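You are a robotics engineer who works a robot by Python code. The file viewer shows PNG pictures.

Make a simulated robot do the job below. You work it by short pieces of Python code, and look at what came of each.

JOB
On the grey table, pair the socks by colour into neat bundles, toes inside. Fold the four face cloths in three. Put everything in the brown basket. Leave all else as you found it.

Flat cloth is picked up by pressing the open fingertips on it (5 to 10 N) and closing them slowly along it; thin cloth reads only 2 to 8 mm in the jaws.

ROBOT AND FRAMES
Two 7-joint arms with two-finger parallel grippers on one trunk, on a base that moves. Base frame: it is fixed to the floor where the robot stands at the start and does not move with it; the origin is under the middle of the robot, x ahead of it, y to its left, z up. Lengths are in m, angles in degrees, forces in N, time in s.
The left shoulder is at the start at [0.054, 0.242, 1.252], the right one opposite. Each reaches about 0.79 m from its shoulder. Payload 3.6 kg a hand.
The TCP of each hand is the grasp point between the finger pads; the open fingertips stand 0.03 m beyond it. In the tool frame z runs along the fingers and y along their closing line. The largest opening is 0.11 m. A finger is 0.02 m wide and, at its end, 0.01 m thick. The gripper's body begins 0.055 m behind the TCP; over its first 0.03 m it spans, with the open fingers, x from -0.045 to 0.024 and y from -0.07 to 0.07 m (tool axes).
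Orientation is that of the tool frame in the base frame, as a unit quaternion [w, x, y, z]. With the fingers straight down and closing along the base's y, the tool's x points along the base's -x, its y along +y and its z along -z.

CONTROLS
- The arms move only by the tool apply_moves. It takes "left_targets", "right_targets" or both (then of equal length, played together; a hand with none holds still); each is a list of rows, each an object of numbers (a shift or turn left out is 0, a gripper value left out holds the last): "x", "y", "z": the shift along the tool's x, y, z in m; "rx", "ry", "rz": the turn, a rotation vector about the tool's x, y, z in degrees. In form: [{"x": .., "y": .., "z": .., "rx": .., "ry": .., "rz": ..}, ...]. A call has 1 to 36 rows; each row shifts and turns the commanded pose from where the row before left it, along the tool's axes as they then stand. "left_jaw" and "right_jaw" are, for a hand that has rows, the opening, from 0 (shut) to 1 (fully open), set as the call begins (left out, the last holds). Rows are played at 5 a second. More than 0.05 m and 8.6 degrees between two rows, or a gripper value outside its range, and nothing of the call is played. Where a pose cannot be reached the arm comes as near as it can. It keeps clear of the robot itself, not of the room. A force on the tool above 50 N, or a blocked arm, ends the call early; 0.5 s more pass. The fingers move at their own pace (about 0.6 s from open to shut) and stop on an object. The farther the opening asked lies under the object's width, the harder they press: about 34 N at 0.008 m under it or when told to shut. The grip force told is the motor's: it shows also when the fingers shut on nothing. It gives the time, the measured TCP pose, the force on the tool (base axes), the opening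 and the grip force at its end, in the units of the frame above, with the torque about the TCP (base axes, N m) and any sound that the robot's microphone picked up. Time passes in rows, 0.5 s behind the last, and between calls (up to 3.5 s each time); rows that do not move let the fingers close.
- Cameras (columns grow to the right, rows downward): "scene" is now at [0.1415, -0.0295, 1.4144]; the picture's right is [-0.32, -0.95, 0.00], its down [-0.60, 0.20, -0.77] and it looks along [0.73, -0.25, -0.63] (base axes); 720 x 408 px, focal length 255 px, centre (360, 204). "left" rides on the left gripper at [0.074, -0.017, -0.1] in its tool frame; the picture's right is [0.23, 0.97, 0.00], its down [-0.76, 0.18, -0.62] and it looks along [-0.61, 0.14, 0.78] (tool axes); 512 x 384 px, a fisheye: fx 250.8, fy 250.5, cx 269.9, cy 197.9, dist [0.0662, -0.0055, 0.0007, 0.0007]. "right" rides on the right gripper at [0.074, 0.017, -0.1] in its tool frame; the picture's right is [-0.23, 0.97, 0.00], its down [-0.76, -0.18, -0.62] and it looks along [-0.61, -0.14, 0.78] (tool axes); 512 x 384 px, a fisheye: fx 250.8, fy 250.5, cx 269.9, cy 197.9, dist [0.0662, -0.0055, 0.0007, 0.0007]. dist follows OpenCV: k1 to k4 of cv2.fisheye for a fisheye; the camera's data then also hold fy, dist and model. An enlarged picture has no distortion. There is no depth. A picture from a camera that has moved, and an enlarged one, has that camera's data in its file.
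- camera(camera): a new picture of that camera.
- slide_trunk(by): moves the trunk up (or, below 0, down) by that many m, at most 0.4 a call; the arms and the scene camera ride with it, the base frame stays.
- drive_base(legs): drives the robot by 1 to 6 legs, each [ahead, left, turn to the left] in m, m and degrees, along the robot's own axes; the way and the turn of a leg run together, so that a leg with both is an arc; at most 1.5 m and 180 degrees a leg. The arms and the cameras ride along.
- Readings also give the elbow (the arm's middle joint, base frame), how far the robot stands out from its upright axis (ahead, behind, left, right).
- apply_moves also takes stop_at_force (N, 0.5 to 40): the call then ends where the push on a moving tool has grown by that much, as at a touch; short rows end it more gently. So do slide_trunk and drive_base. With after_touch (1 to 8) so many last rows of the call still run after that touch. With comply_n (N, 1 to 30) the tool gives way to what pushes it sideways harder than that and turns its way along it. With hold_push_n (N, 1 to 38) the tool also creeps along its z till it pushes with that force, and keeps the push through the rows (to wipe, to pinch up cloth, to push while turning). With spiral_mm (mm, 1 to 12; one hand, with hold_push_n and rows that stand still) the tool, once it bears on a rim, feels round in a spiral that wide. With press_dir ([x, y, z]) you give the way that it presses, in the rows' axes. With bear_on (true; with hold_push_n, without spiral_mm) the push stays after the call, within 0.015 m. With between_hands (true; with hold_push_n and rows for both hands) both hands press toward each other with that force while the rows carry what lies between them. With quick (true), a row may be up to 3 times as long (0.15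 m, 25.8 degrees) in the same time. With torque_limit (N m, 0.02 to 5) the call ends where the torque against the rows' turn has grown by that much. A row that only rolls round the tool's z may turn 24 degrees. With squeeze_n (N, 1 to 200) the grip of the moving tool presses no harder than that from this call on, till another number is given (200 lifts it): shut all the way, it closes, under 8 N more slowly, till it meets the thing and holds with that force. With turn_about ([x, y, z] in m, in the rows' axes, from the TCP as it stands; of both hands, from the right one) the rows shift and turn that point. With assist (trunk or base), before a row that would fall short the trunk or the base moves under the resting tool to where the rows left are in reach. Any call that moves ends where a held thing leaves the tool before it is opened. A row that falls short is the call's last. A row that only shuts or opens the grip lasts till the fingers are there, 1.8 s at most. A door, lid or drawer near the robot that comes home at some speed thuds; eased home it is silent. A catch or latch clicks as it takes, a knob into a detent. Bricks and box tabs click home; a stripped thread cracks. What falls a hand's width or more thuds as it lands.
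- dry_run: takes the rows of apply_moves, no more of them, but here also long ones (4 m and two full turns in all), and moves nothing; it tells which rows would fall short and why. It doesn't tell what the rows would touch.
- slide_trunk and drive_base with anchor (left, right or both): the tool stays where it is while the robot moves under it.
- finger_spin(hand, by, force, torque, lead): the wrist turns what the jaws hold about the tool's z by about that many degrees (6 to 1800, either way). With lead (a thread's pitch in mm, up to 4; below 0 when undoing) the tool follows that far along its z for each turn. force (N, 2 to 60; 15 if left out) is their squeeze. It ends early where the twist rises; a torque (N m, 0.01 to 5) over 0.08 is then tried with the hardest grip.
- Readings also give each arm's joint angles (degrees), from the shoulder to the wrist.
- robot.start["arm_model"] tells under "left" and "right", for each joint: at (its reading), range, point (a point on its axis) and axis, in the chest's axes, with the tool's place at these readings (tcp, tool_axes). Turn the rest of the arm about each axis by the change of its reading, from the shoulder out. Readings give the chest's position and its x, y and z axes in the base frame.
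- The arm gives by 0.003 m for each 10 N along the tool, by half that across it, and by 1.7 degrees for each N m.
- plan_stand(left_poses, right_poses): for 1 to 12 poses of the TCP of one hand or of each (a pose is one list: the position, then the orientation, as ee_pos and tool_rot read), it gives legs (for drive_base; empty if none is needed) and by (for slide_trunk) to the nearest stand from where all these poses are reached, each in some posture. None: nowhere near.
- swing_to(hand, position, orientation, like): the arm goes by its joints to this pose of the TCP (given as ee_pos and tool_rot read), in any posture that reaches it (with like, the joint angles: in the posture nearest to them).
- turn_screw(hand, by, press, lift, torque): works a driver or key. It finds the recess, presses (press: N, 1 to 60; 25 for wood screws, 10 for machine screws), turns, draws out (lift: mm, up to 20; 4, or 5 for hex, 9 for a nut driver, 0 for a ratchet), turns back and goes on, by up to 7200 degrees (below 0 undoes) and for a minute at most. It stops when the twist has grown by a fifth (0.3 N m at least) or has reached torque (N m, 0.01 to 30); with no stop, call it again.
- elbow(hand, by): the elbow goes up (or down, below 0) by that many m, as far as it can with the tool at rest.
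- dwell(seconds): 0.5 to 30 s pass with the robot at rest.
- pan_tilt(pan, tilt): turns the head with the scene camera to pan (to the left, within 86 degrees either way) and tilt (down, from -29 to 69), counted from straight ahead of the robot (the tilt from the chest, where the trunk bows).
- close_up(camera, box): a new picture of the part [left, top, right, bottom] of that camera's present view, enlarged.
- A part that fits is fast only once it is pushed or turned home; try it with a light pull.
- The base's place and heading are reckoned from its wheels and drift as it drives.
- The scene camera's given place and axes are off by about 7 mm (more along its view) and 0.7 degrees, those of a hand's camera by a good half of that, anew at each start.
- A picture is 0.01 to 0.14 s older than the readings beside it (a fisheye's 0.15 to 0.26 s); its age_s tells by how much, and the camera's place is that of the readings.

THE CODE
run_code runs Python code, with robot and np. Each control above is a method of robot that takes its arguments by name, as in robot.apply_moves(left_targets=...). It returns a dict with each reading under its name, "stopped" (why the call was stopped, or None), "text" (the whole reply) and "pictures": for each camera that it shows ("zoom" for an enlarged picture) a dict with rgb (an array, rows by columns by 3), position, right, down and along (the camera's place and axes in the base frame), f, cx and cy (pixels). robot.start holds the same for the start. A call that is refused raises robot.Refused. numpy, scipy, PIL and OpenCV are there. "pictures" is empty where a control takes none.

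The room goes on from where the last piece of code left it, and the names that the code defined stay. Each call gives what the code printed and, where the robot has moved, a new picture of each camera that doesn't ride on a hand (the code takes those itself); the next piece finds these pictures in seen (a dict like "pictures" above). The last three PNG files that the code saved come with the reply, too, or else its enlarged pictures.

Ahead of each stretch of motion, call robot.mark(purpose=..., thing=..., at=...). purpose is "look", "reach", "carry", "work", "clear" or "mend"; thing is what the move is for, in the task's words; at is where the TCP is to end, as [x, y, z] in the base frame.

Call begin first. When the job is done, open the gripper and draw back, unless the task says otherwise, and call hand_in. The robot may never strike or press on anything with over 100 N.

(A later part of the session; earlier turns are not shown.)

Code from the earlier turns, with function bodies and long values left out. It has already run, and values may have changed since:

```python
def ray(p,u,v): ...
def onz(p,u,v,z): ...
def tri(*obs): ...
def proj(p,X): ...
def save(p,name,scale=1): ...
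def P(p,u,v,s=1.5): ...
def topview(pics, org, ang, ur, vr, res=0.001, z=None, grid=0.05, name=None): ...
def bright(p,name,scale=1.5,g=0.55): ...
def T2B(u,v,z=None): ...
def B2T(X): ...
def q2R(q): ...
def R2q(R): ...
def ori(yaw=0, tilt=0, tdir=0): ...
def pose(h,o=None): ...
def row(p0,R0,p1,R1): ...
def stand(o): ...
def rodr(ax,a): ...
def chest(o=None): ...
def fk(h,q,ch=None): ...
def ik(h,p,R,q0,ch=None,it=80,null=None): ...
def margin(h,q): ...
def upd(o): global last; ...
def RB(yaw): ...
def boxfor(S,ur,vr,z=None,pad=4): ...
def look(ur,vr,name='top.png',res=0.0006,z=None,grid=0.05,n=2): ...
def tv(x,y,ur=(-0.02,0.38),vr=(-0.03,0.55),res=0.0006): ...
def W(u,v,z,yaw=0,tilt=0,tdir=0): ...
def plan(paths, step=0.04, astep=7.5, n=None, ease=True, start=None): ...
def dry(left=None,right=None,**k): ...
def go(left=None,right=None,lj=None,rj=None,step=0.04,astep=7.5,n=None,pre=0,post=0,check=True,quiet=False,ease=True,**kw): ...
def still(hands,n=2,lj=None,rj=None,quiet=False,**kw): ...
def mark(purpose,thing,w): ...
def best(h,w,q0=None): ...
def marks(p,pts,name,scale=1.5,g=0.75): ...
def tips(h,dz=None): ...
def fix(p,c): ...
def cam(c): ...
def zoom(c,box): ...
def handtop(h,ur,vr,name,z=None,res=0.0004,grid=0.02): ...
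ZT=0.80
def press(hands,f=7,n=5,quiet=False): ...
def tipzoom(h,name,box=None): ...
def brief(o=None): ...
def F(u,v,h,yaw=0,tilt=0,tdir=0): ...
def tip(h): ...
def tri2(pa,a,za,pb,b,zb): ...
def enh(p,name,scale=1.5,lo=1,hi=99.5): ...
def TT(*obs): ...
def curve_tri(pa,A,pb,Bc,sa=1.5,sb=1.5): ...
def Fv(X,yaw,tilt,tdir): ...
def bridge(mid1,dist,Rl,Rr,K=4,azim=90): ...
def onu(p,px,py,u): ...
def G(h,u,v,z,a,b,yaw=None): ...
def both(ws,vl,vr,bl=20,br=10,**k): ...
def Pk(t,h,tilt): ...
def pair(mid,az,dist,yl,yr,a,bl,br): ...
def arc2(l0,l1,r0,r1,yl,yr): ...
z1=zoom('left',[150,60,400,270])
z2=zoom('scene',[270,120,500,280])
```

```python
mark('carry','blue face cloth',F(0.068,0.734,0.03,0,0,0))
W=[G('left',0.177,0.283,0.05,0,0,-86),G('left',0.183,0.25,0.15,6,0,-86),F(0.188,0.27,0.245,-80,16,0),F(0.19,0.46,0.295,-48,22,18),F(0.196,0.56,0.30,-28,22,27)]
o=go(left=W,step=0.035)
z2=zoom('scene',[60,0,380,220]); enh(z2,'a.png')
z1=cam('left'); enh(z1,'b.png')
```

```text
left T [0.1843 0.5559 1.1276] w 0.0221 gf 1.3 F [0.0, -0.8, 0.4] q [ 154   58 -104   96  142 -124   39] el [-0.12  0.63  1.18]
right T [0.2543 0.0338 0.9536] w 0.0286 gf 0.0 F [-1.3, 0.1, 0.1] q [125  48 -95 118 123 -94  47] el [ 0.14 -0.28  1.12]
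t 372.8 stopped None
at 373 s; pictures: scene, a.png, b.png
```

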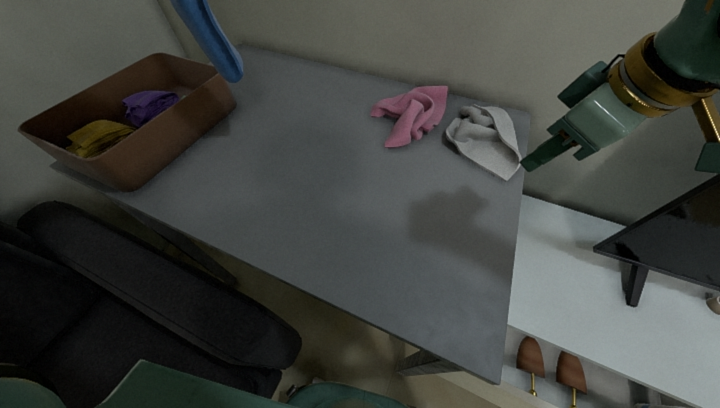

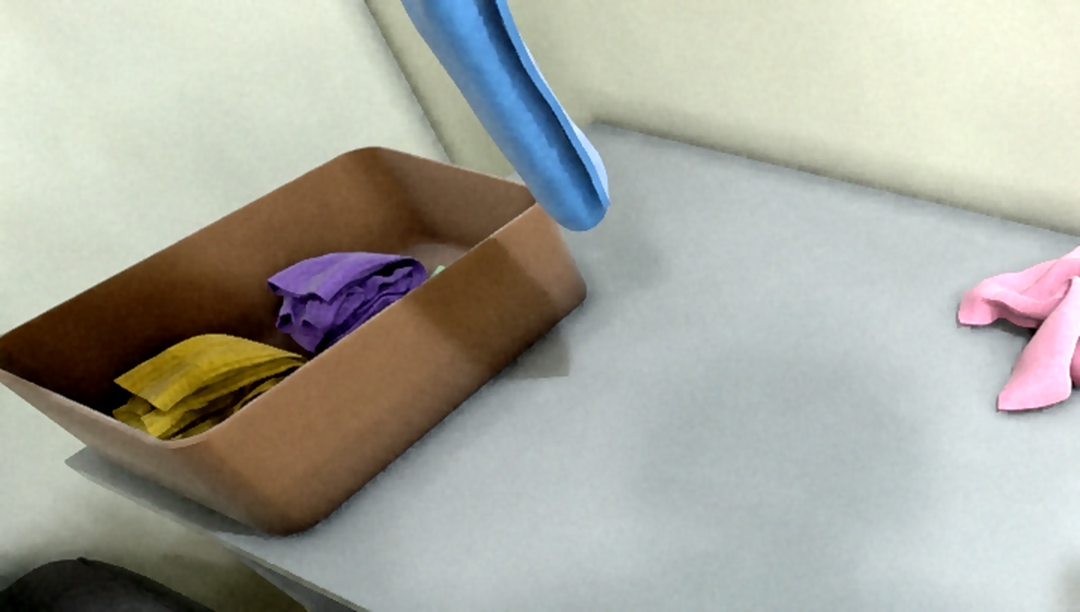

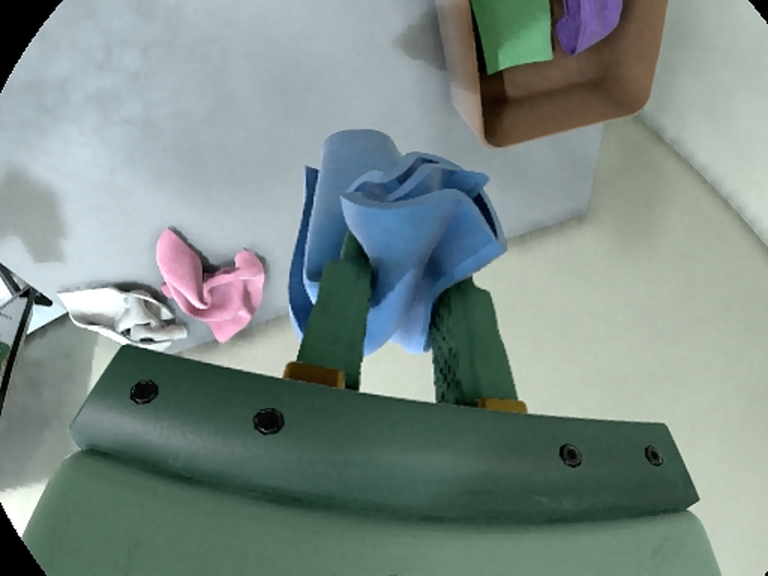

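```python
print(TT(P(z2,575,229),P(z1,335,135)), tip('left'))
pics,raw=look((0.28,0.62),(0.0,0.42),n=2,res=0.0004,grid=0.02,z=ZT+0.005,name='top.png')
zp=zoom('scene',[360,75,460,155]); enh(zp,'a.png')
zw=zoom('scene',[435,95,535,190]); enh(zw,'b.png')
```

```text
(array([0.2274, 0.5409, 0.1407]), [0.0001, 0.0001]) [0.1944 0.561  0.2998]
at 375 s; pictures: top.png, a.png, b.png
```

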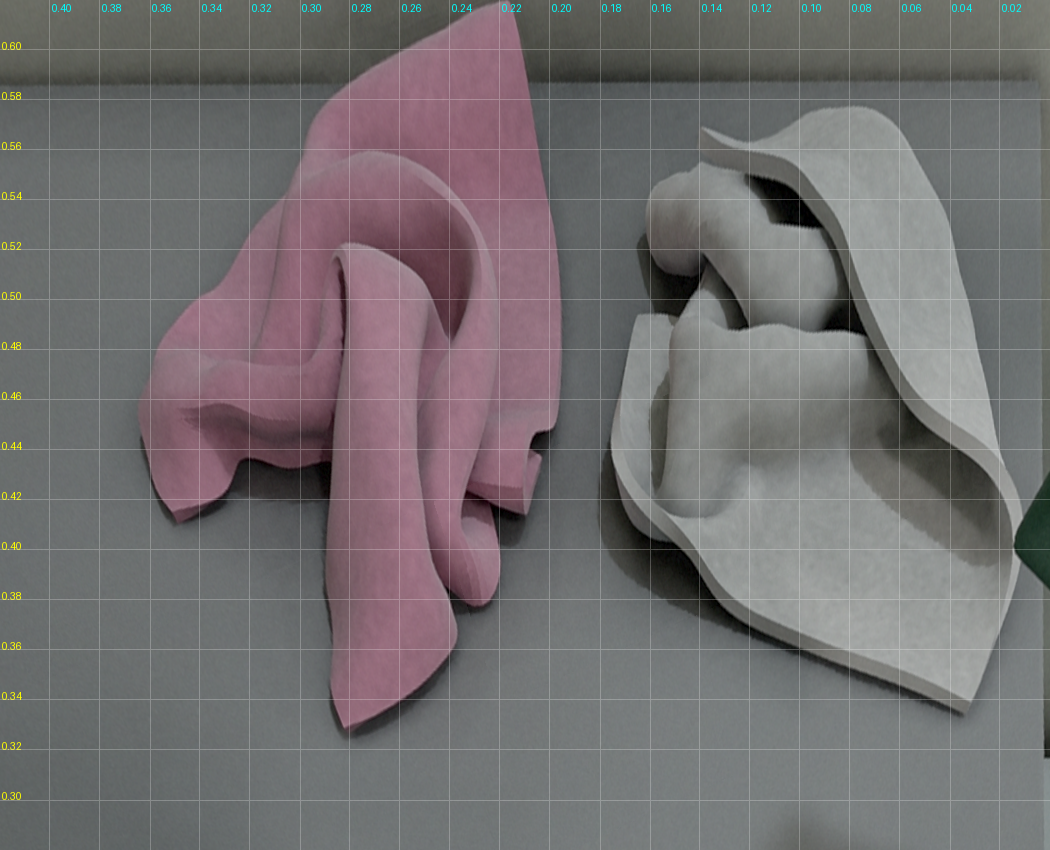

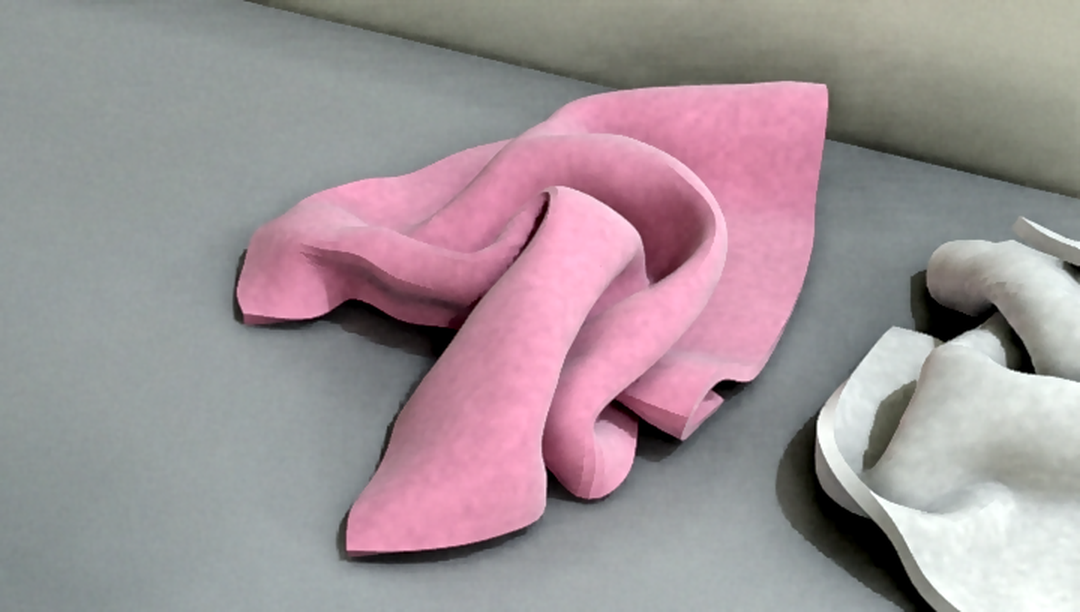

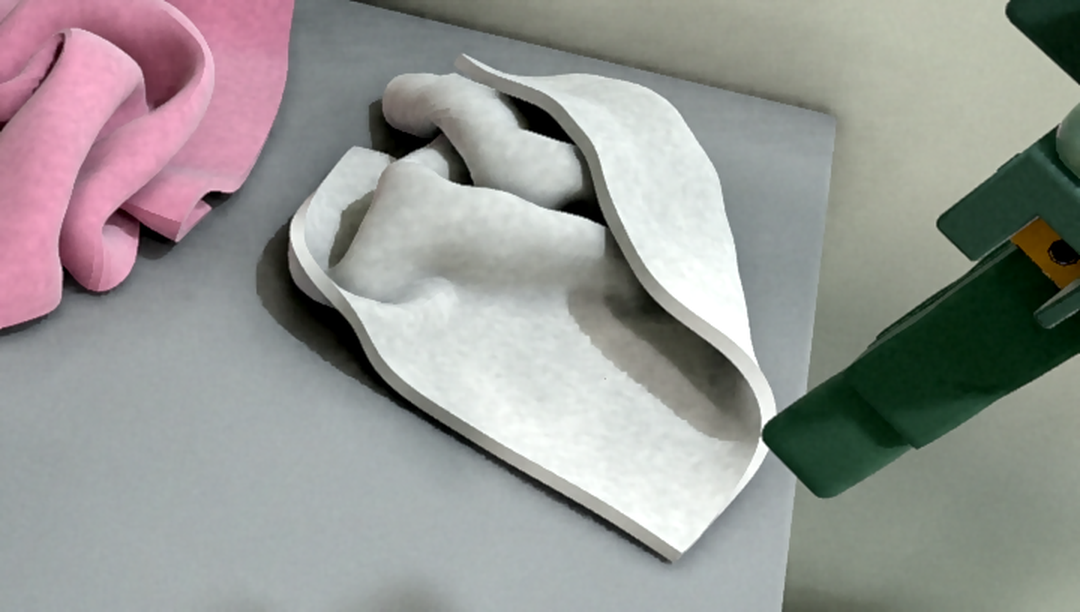

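```python
o=go(left=[F(0.20,0.65,0.30,-11,22,35),F(0.21,0.735,0.28,0,20,38)],step=0.03,post=1)
z2=zoom('scene',[10,0,270,200]); enh(z2,'a.png')
z1=zoom('left',[130,0,400,260]); enh(z1,'b.png')
_=handtop('left',(-0.02,0.34),(0.64,0.92),'c.png',z=ZT+0.02)
```

```text
left T [0.2021 0.7288 1.107 ] w 0.0221 gf 1.8 F [0.2, -0.7, 0.4] q [ 145   58 -104   63  131 -121   32] el [-0.1   0.63  1.16]
right T [0.2544 0.0339 0.9536] w 0.0286 gf 0.1 F [-1.6, 0.4, -0.1] q [125  48 -95 118 123 -94  47] el [ 0.14 -0.28  1.12]
t 376.7 stopped stopped in row 8 (left hand): the held thing left the tool; the commanded pose is now the measured one
at 378 s; pictures: scene, a.png, b.png, c.png
```

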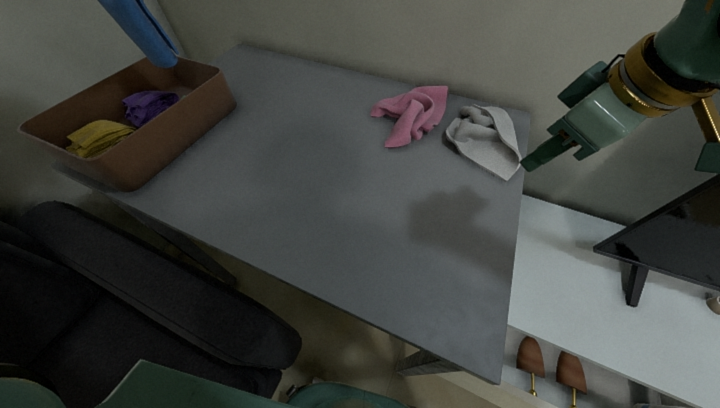

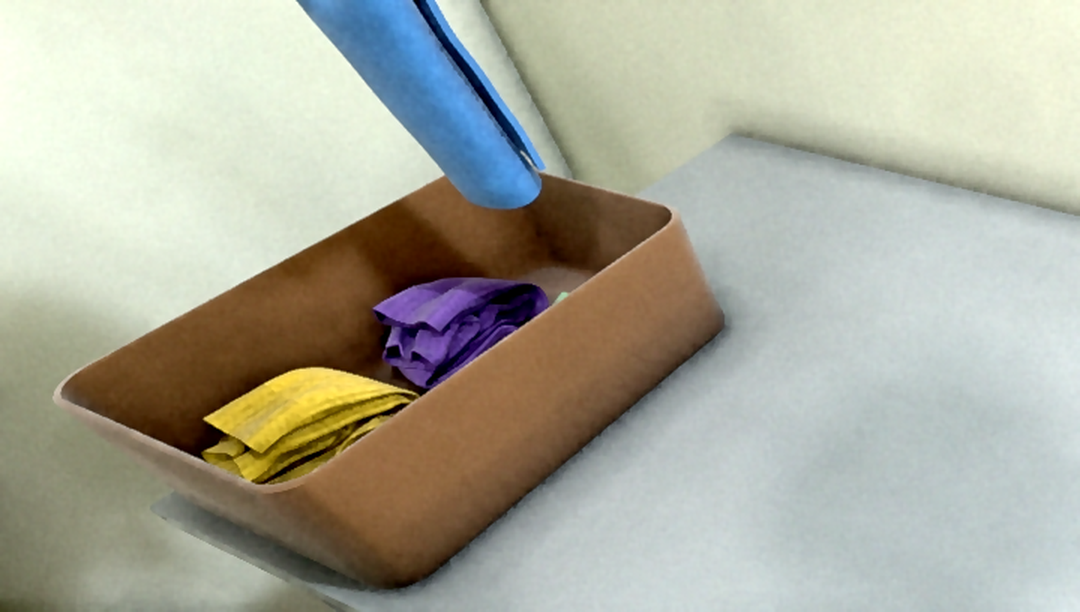

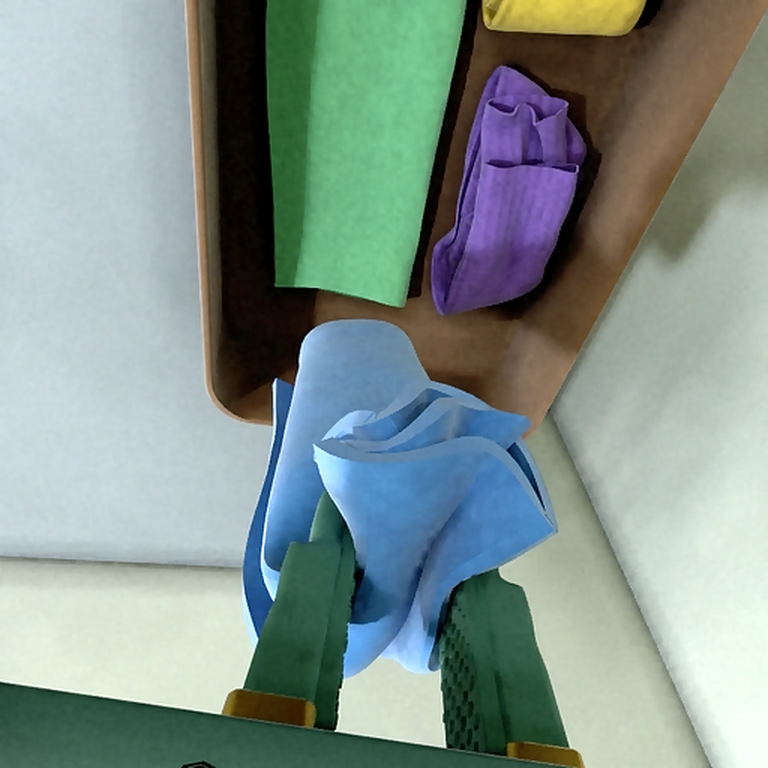

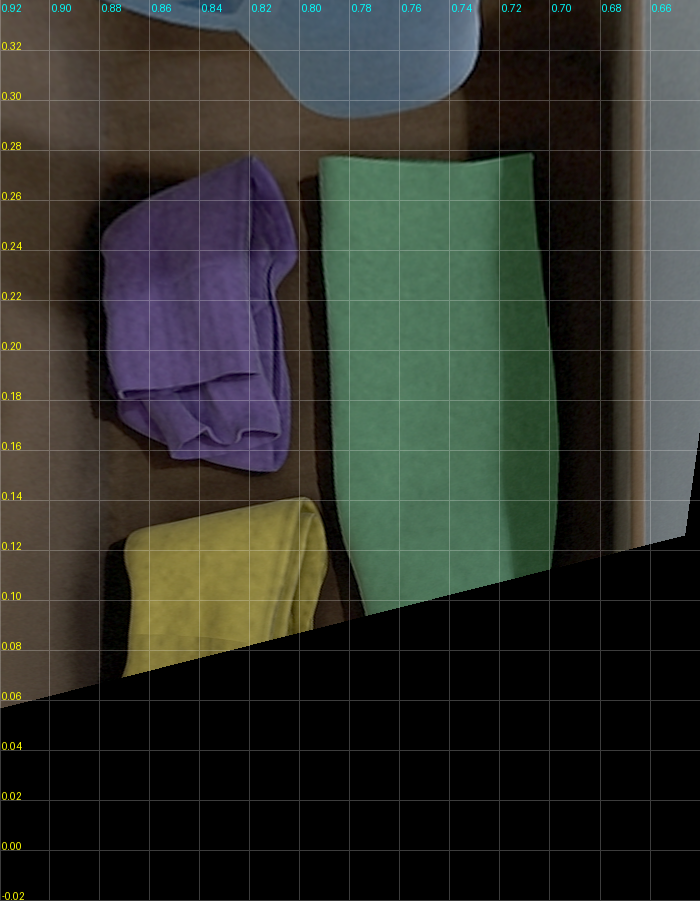

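```python
print(TT(P(z2,505,208),P(z1,330,324)), TT(P(z2,544,168),P(z1,275,381)), tip('left'))
print(TT(P(z2,480,203),P(z1,385,323)))
```

```text
(array([0.2382, 0.7303, 0.1222]), [0.0023, 0.0023]) (array([0.2609, 0.7052, 0.1419]), [0.0013, 0.0013]) [0.2102 0.7349 0.2788]
(array([0.2373, 0.7571, 0.1187]), [0.0003, 0.0003])
at 378 s; pictures: none, as the robot has not moved
```

```python
o=go(left=[F(0.243,0.734,0.21,0,20,38),F(0.230,0.734,0.176,0,17,36),F(0.183,0.735,0.132,0,11,30)],step=0.022,lj=0.019)
z2=zoom('scene',[10,0,270,200]); enh(z2,'a.png')
z1=zoom('left',[130,0,400,260]); enh(z1,'b.png')
```

```text
left T [0.1782 0.7326 0.9617] w 0.0197 gf 2.9 F [0.2, -0.2, 0.4] q [ 130   69 -104   75  126 -110   30] el [-0.13  0.66  1.1 ]
right T [0.2545 0.0337 0.9535] w 0.0286 gf 0.1 F [-1.2, 0.4, -0.1] q [125  48 -95 118 123 -94  47] el [ 0.14 -0.28  1.12]
t 379.8 stopped None
at 380 s; pictures: scene, a.png, b.png
```

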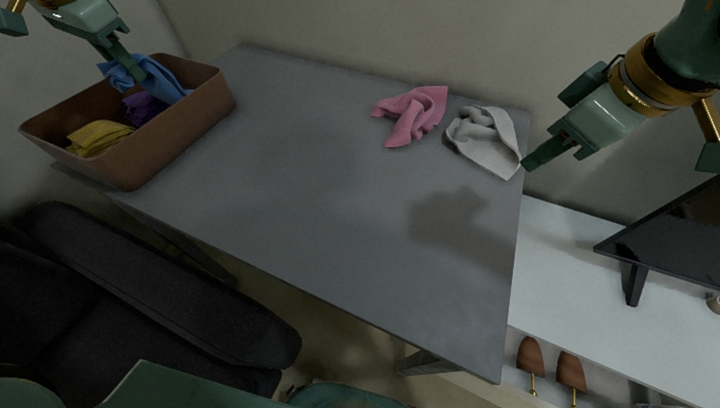

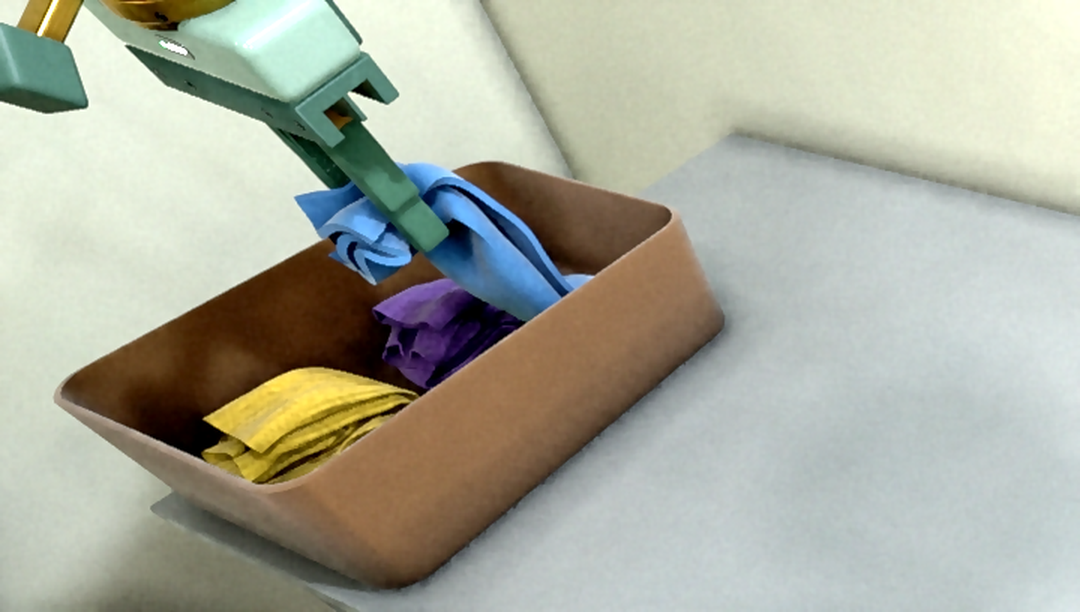

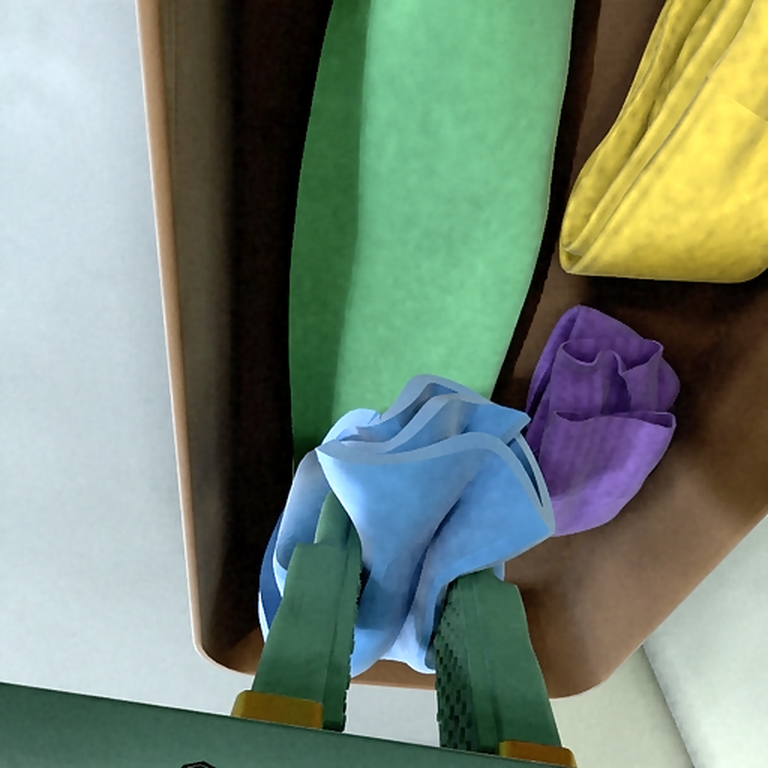

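```python
o=go(left=[F(0.127,0.736,0.086,0,4,20),F(0.086,0.737,0.049,0,0,0),F(0.069,0.737,0.032,0,0,0)],step=0.022,post=1)
z1=zoom('left',[100,0,440,290]); enh(z1,'b.png')
z2=zoom('scene',[10,30,250,200]); enh(z2,'a.png')
```

```text
left T [0.0692 0.737  0.8618] w 0.0197 gf 3.0 F [0.7, -0.7, 0.8] q [ 122   86 -106   89  126 -109   28] el [-0.21  0.67  1.05]
right T [0.2545 0.0337 0.9535] w 0.0286 gf 0.1 F [-0.7, 0.2, -0.1] q [125  48 -95 118 123 -94  47] el [ 0.14 -0.28  1.12]
t 381.7 stopped None
at 382 s; pictures: scene, b.png, a.png
```

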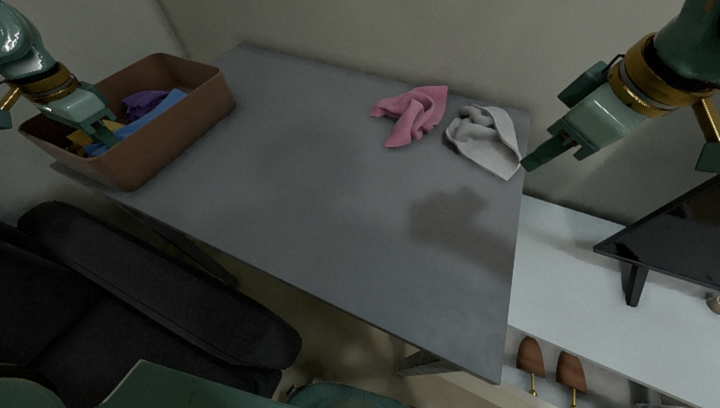

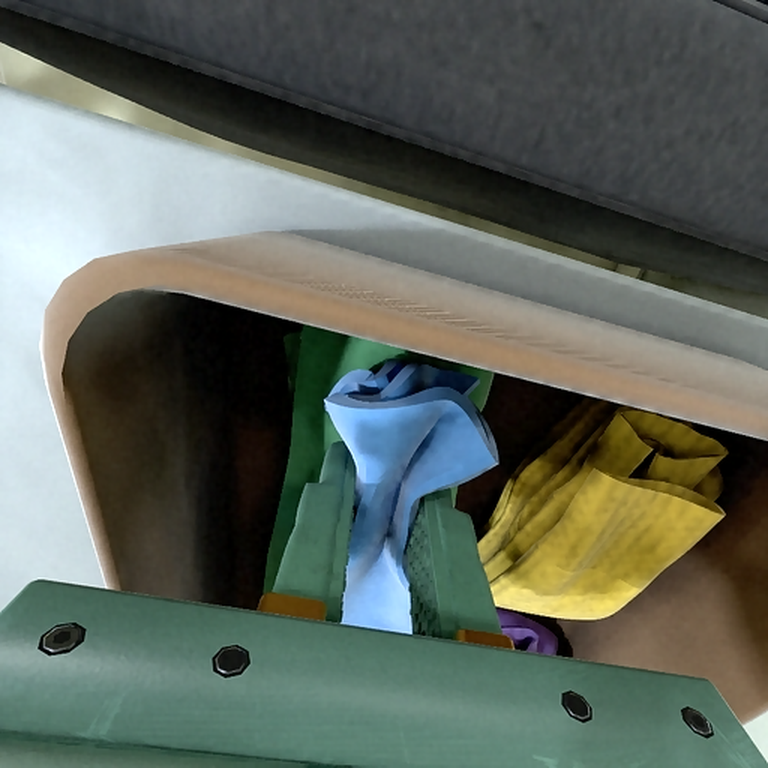

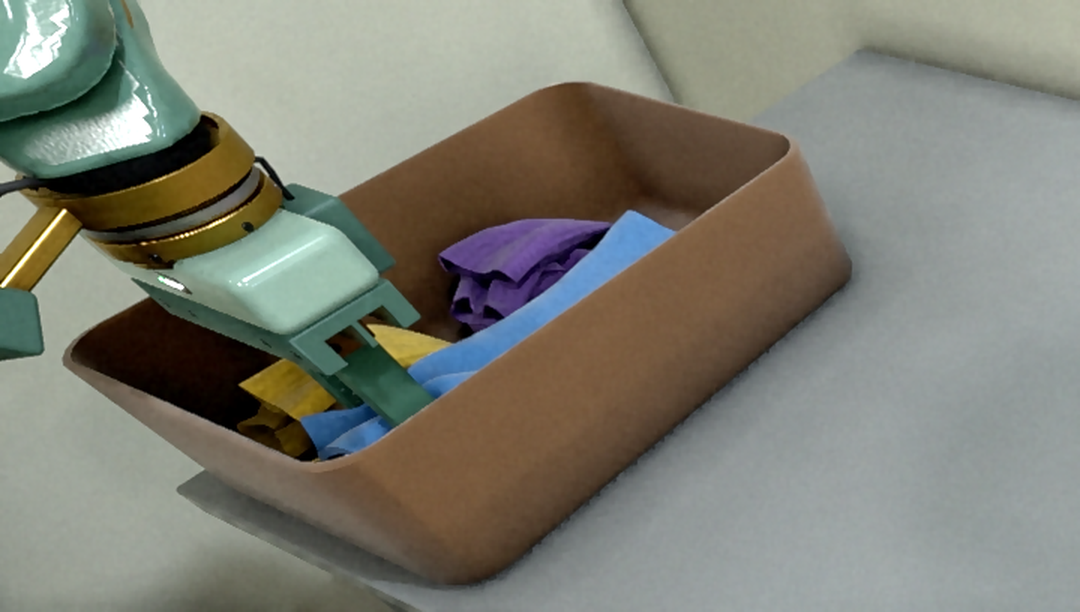

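```python
mark('clear','blue face cloth',F(0.10,0.735,0.16,0,0,0))
still(['left'],n=3,lj=0.074,squeeze_n=30)
o=go(left=[F(0.072,0.738,0.09,0,0,0),F(0.13,0.73,0.15,0,0,0)],step=0.03)
z1=zoom('left',[100,0,440,290]); enh(z1,'b.png')
z2=zoom('scene',[10,30,250,200]); enh(z2,'a.png')
_=handtop('left',(-0.02,0.34),(0.64,0.92),'c.png',z=ZT+0.035)
```

```text
left T [0.0686 0.7367 0.8619] w 0.0741 gf 0.0 F [0.1, -0.3, 0.1] q [ 122   86 -106   90  126 -109   28] el [-0.21  0.67  1.05]
right T [0.2544 0.0339 0.9536] w 0.0286 gf 0.1 F [-0.8, 0.3, -0.1] q [125  48 -95 118 123 -94  47] el [ 0.14 -0.28  1.12]
t 382.8 stopped None
left T [0.1306 0.7298 0.9798] w 0.0741 gf 0.1 F [-0.2, -0.1, 0.0] q [ 135   70 -106   73  142 -129   38] el [-0.14  0.66  1.1 ]
right T [0.2546 0.034  0.9534] w 0.0286 gf 0.1 F [-1.0, 0.0, 0.0] q [125  48 -95 118 123 -94  47] el [ 0.14 -0.28  1.12]
t 384.5 stopped None
at 384 s; pictures: scene, b.png, a.png, c.png
```

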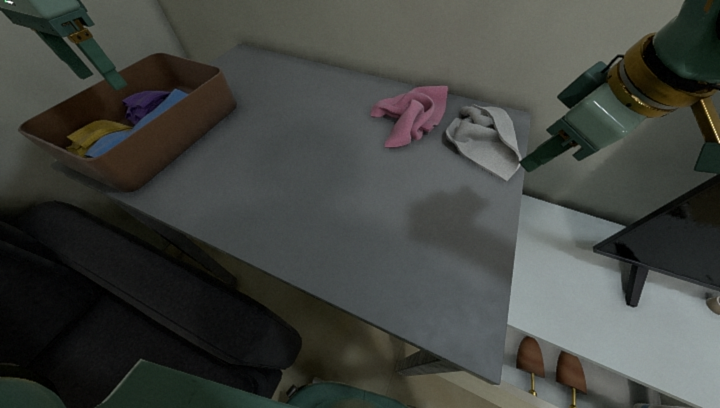

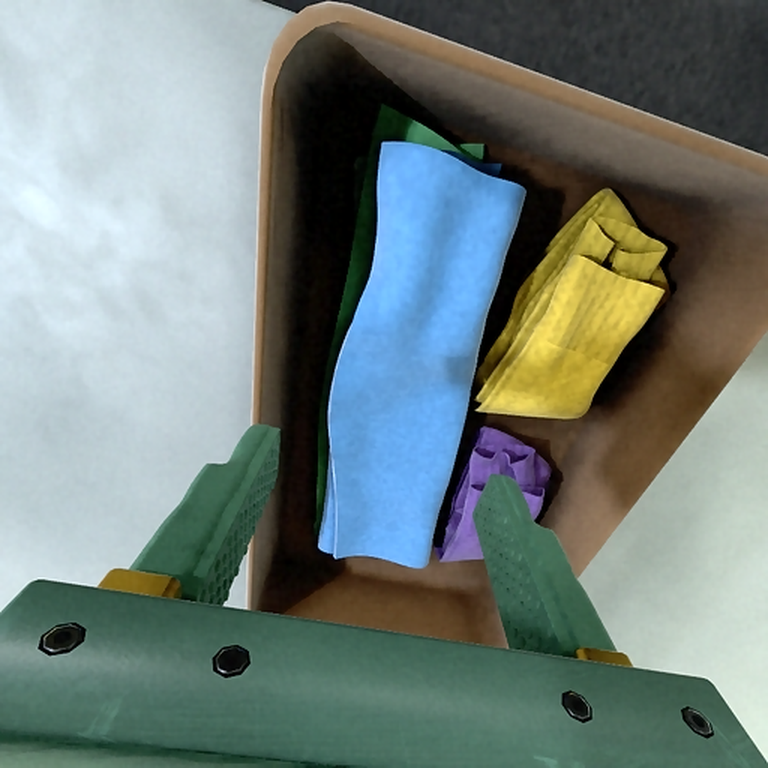

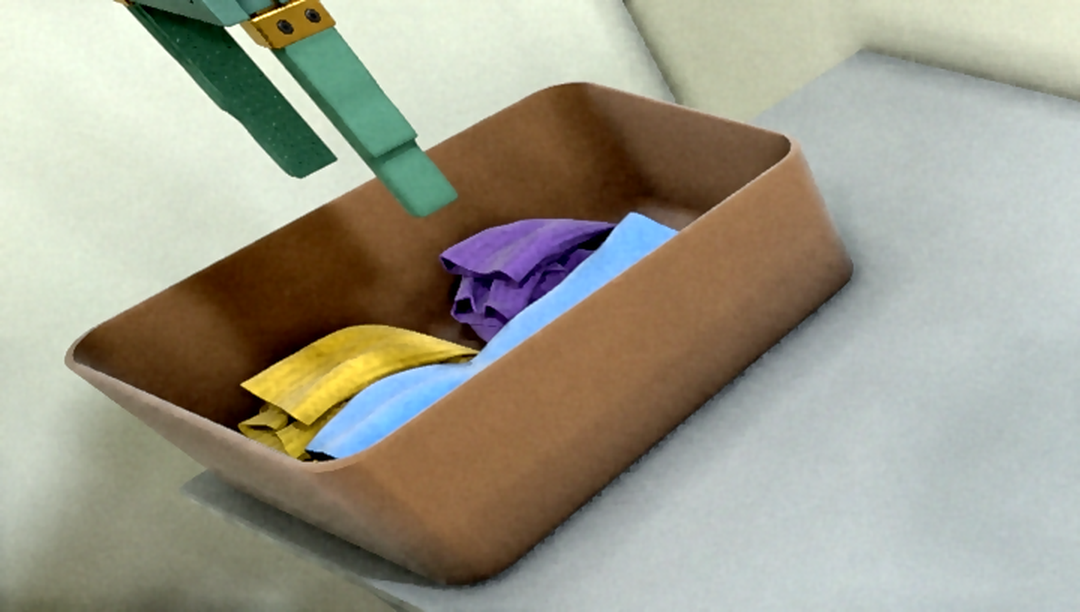

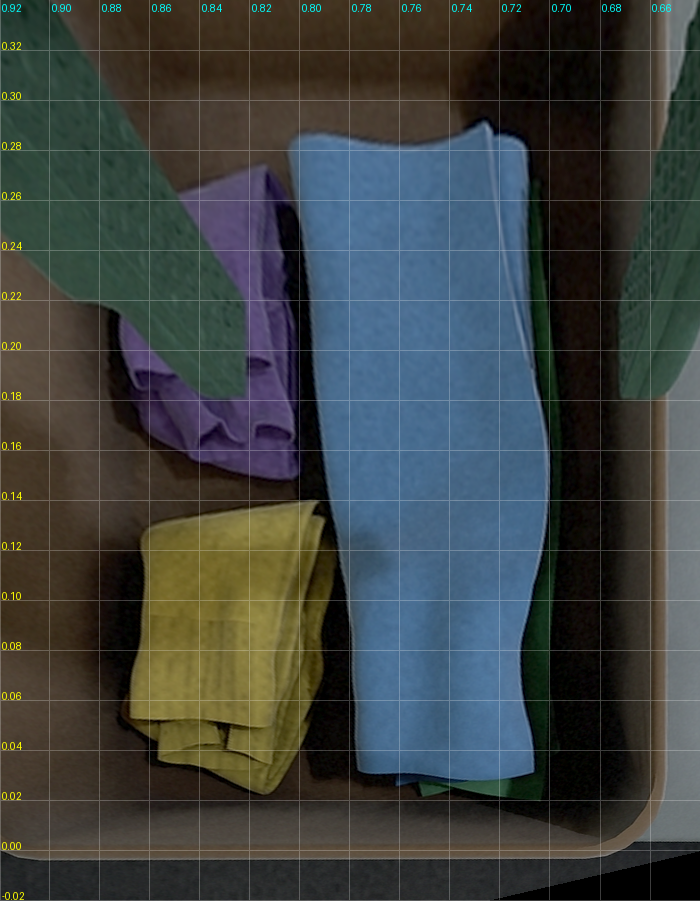

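```python
print(TT(P(z2,308,450),P(z1,525,186)), TT(P(z2,634,213),P(z1,428,566)))
z3=zoom('left',[215,30,345,160]); enh(z3,'b.png')
z4=zoom('scene',[70,110,150,170]); enh(z4,'a.png')
```

```text
(array([0.0314, 0.7728, 0.045 ]), [0.0002, 0.0002]) (array([0.2713, 0.802 , 0.0421]), [0.0026, 0.0026])
at 384 s; pictures: b.png, a.png
```

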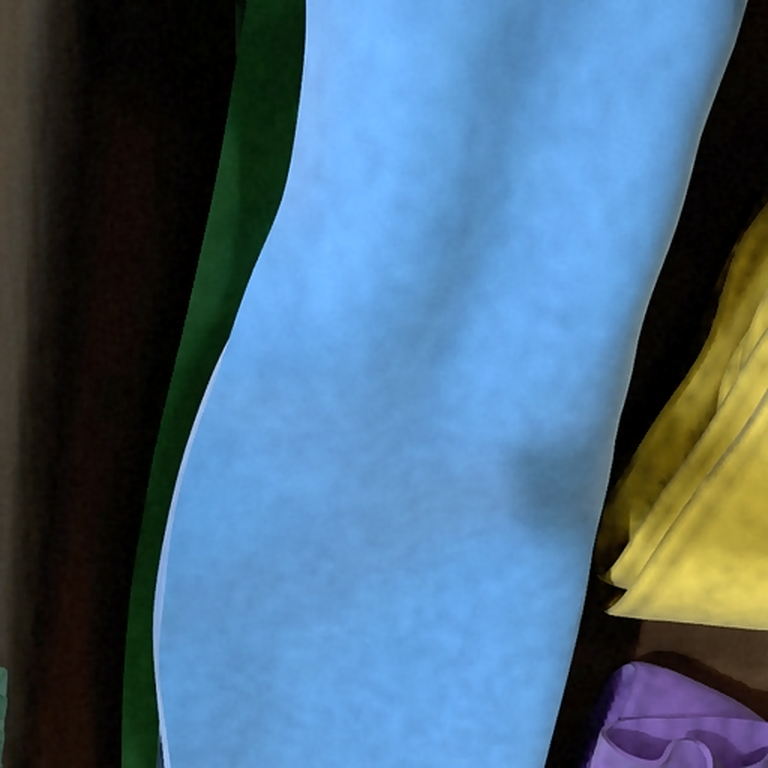

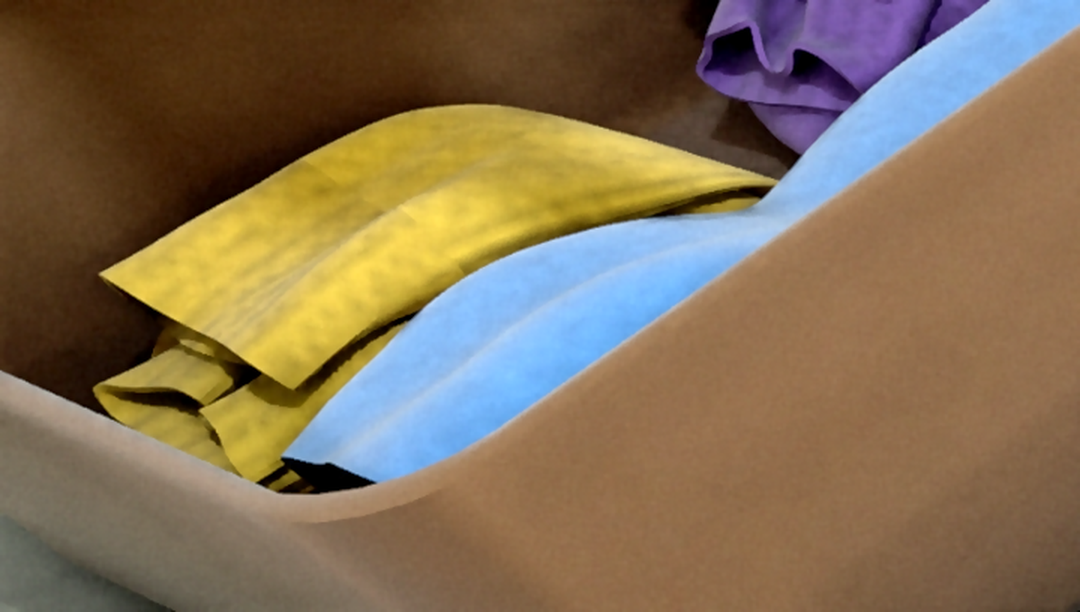

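```python
mark('work','blue face cloth',F(0.068,0.742,0.025,0,0,0))
o=go(left=[F(0.085,0.739,0.11,0,0,0),F(0.068,0.742,0.062,0,0,0)],step=0.03,lj=0.014,quiet=True)
o=go(left=[F(0.068,0.742,0.018,0,0,0)],step=0.008,ease=False,stop_at_force=4)
z1=zoom('left',[130,30,410,270]); enh(z1,'b.png')
z2=zoom('scene',[10,30,250,200]); enh(z2,'a.png')
```

```text
left T [0.0676 0.7415 0.8677] w 0.0143 gf 0.1 F [-0.3, 0.0, 3.7] q [ 124   86 -106   88  127 -110   27] el [-0.21  0.67  1.06]
right T [0.2541 0.0336 0.9536] w 0.0286 gf 0.1 F [-1.4, 0.4, -0.5] q [125  48 -95 118 123 -94  47] el [ 0.14 -0.28  1.12]
t 388.1 stopped stopped in row 5 (left hand): the force on the tool changed by as much as was asked; the commanded pose now lies on the row's line, as far along as the tool got
at 388 s; pictures: scene, b.png, a.png
```

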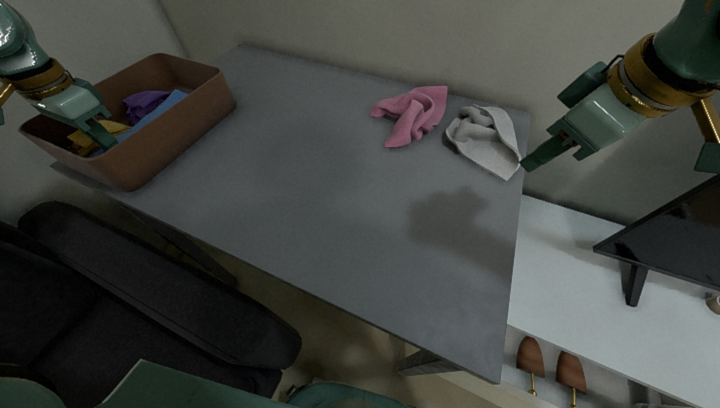

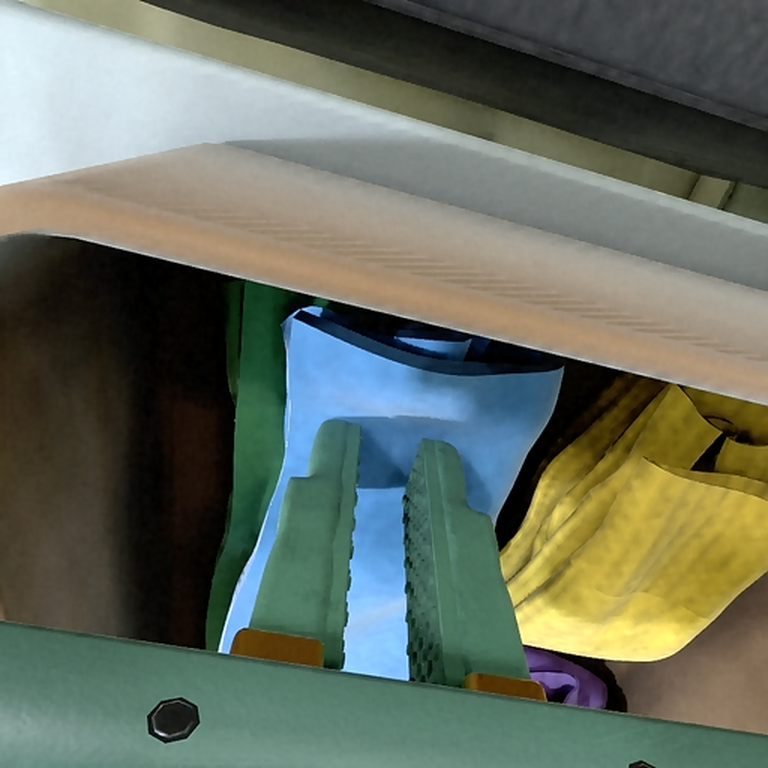

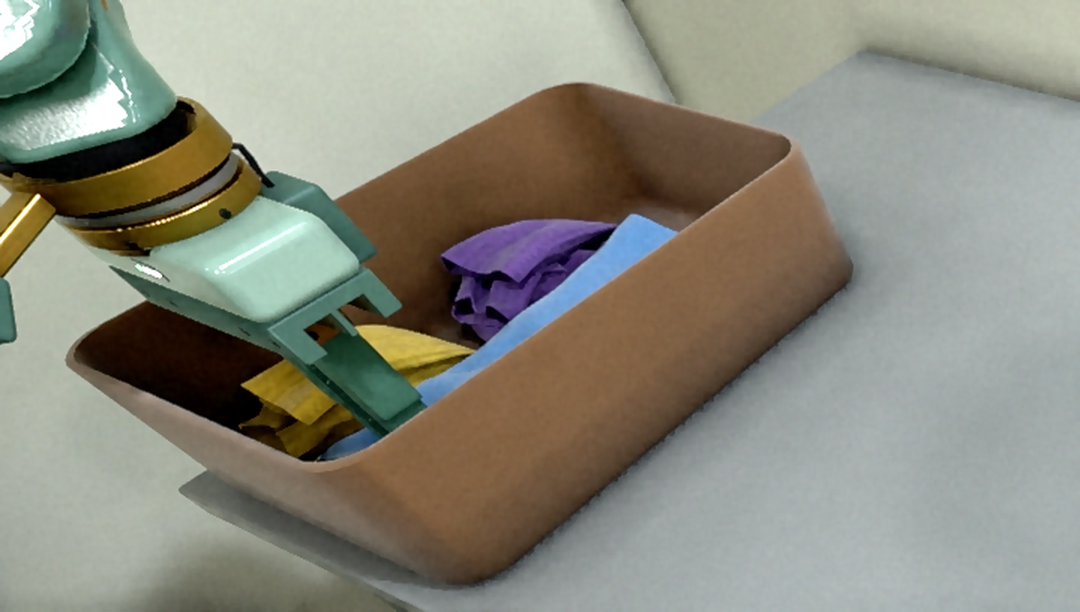

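```python
def Ft(u,v,h,yaw,tau,phi=0):
    # tau: lean toward the tool's -x heading; phi: lean toward heading yaw+90
    x=np.tan(np.radians(tau)); y=np.tan(np.radians(phi))
    return F(u,v,h,yaw,np.degrees(np.arctan(np.hypot(x,y))),yaw+np.degrees(np.arctan2(y,x)))
for yl,tl,pl in ((-75,15,6),(-75,10,5),(-60,15,4),(-60,10,4),(-90,10,8),(-90,10,4),(-45,12,3)):
    WL=[F(0.068,0.742,0.13,0,0,0),F(0.2,0.6,0.16,-20,5,0),Ft(0.40,0.36,0.07,yl,tl,pl+6),Ft(0.42,0.343,0.003,yl,tl,pl)]
    print(yl,tl,pl); dry(WL,None)
for yr,tr,pr in ((64,10,0),(64,5,0),(64,0,0),(50,8,0)):
    print(yr,tr,pr); dry(None,[Ft(0.33,0.26,0.07,yr,tr+6,pr),Ft(0.34,0.275,0.002,yr,tr,pr)])
```

```text
-75 15 6
DRY: every row is in reach
-75 10 5
DRY: every row is in reach
-60 15 4
DRY: every row is in reach
-60 10 4
DRY: every row is in reach
-90 10 8
DRY: every row is in reach
-90 10 4
DRY: left hand would fall short: row 4 (row 4: the arm is stretched; short by 0.018 m and 2.0 degrees; the last pose is in reach with the trunk moved by -0.15 m; with assist the robot looks for a place from which the rows are in reach)
-45 12 3
DRY: every row is in reach
64 10 0
DRY: every row is in reach
64 5 0
DRY: every row is in reach
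64 0 0
DRY: every row is in reach
50 8 0
DRY: every row is in reach
at 388 s; pictures: scene
```

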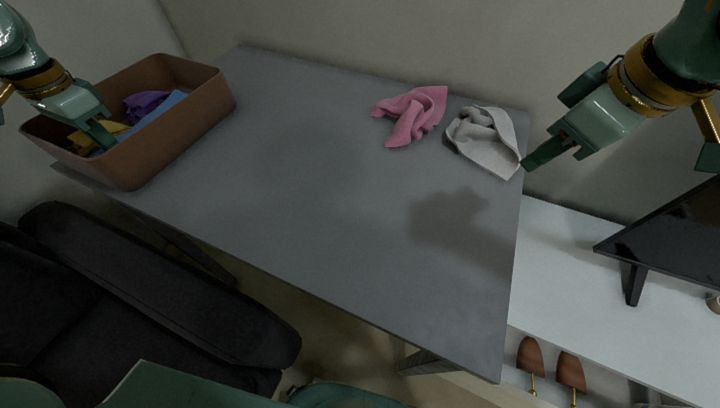

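```python
mark('clear','blue face cloth',F(0.11,0.73,0.135,0,0,0))
o=go(left=[F(0.070,0.742,0.095,0,0,0),F(0.11,0.73,0.135,-3,0,0)],step=0.03,quiet=True)
_=handtop('left',(-0.02,0.34),(0.64,0.92),'c.png',z=ZT+0.035)
mark('reach','pink face cloth',Ft(0.42,0.343,0.003,-75,10,5))
WL=[F(0.22,0.60,0.15,-25,6,-10),Ft(0.34,0.43,0.11,-58,12,8),Ft(0.405,0.355,0.055,-75,13,8)]
WR=[Ft(0.285,0.11,0.115,63,14,-8),Ft(0.31,0.19,0.09,64,13,-3),Ft(0.33,0.262,0.05,64,12,0)]
o=go(left=WL,right=WR,lj=0.036,rj=0.036,step=0.04)
z1=zoom('left',[150,30,400,260]); enh(z1,'a.png')
z3=zoom('right',[150,30,400,260]); enh(z3,'b.png')
```

```text
left T [0.3975 0.3598 0.884 ] w 0.036 gf 0.0 F [-0.3, -0.7, 1.0] q [106  16 -82  49 119 -97 -24] el [0.08 0.48 1.05]
right T [0.3274 0.2566 0.8793] w 0.0354 gf 0.0 F [-0.6, 0.4, -0.2] q [111   2 -94  62 121 -92  34] el [ 0.19 -0.04  1.07]
t 392.7 stopped None
at 393 s; pictures: scene, c.png, a.png, b.png
```

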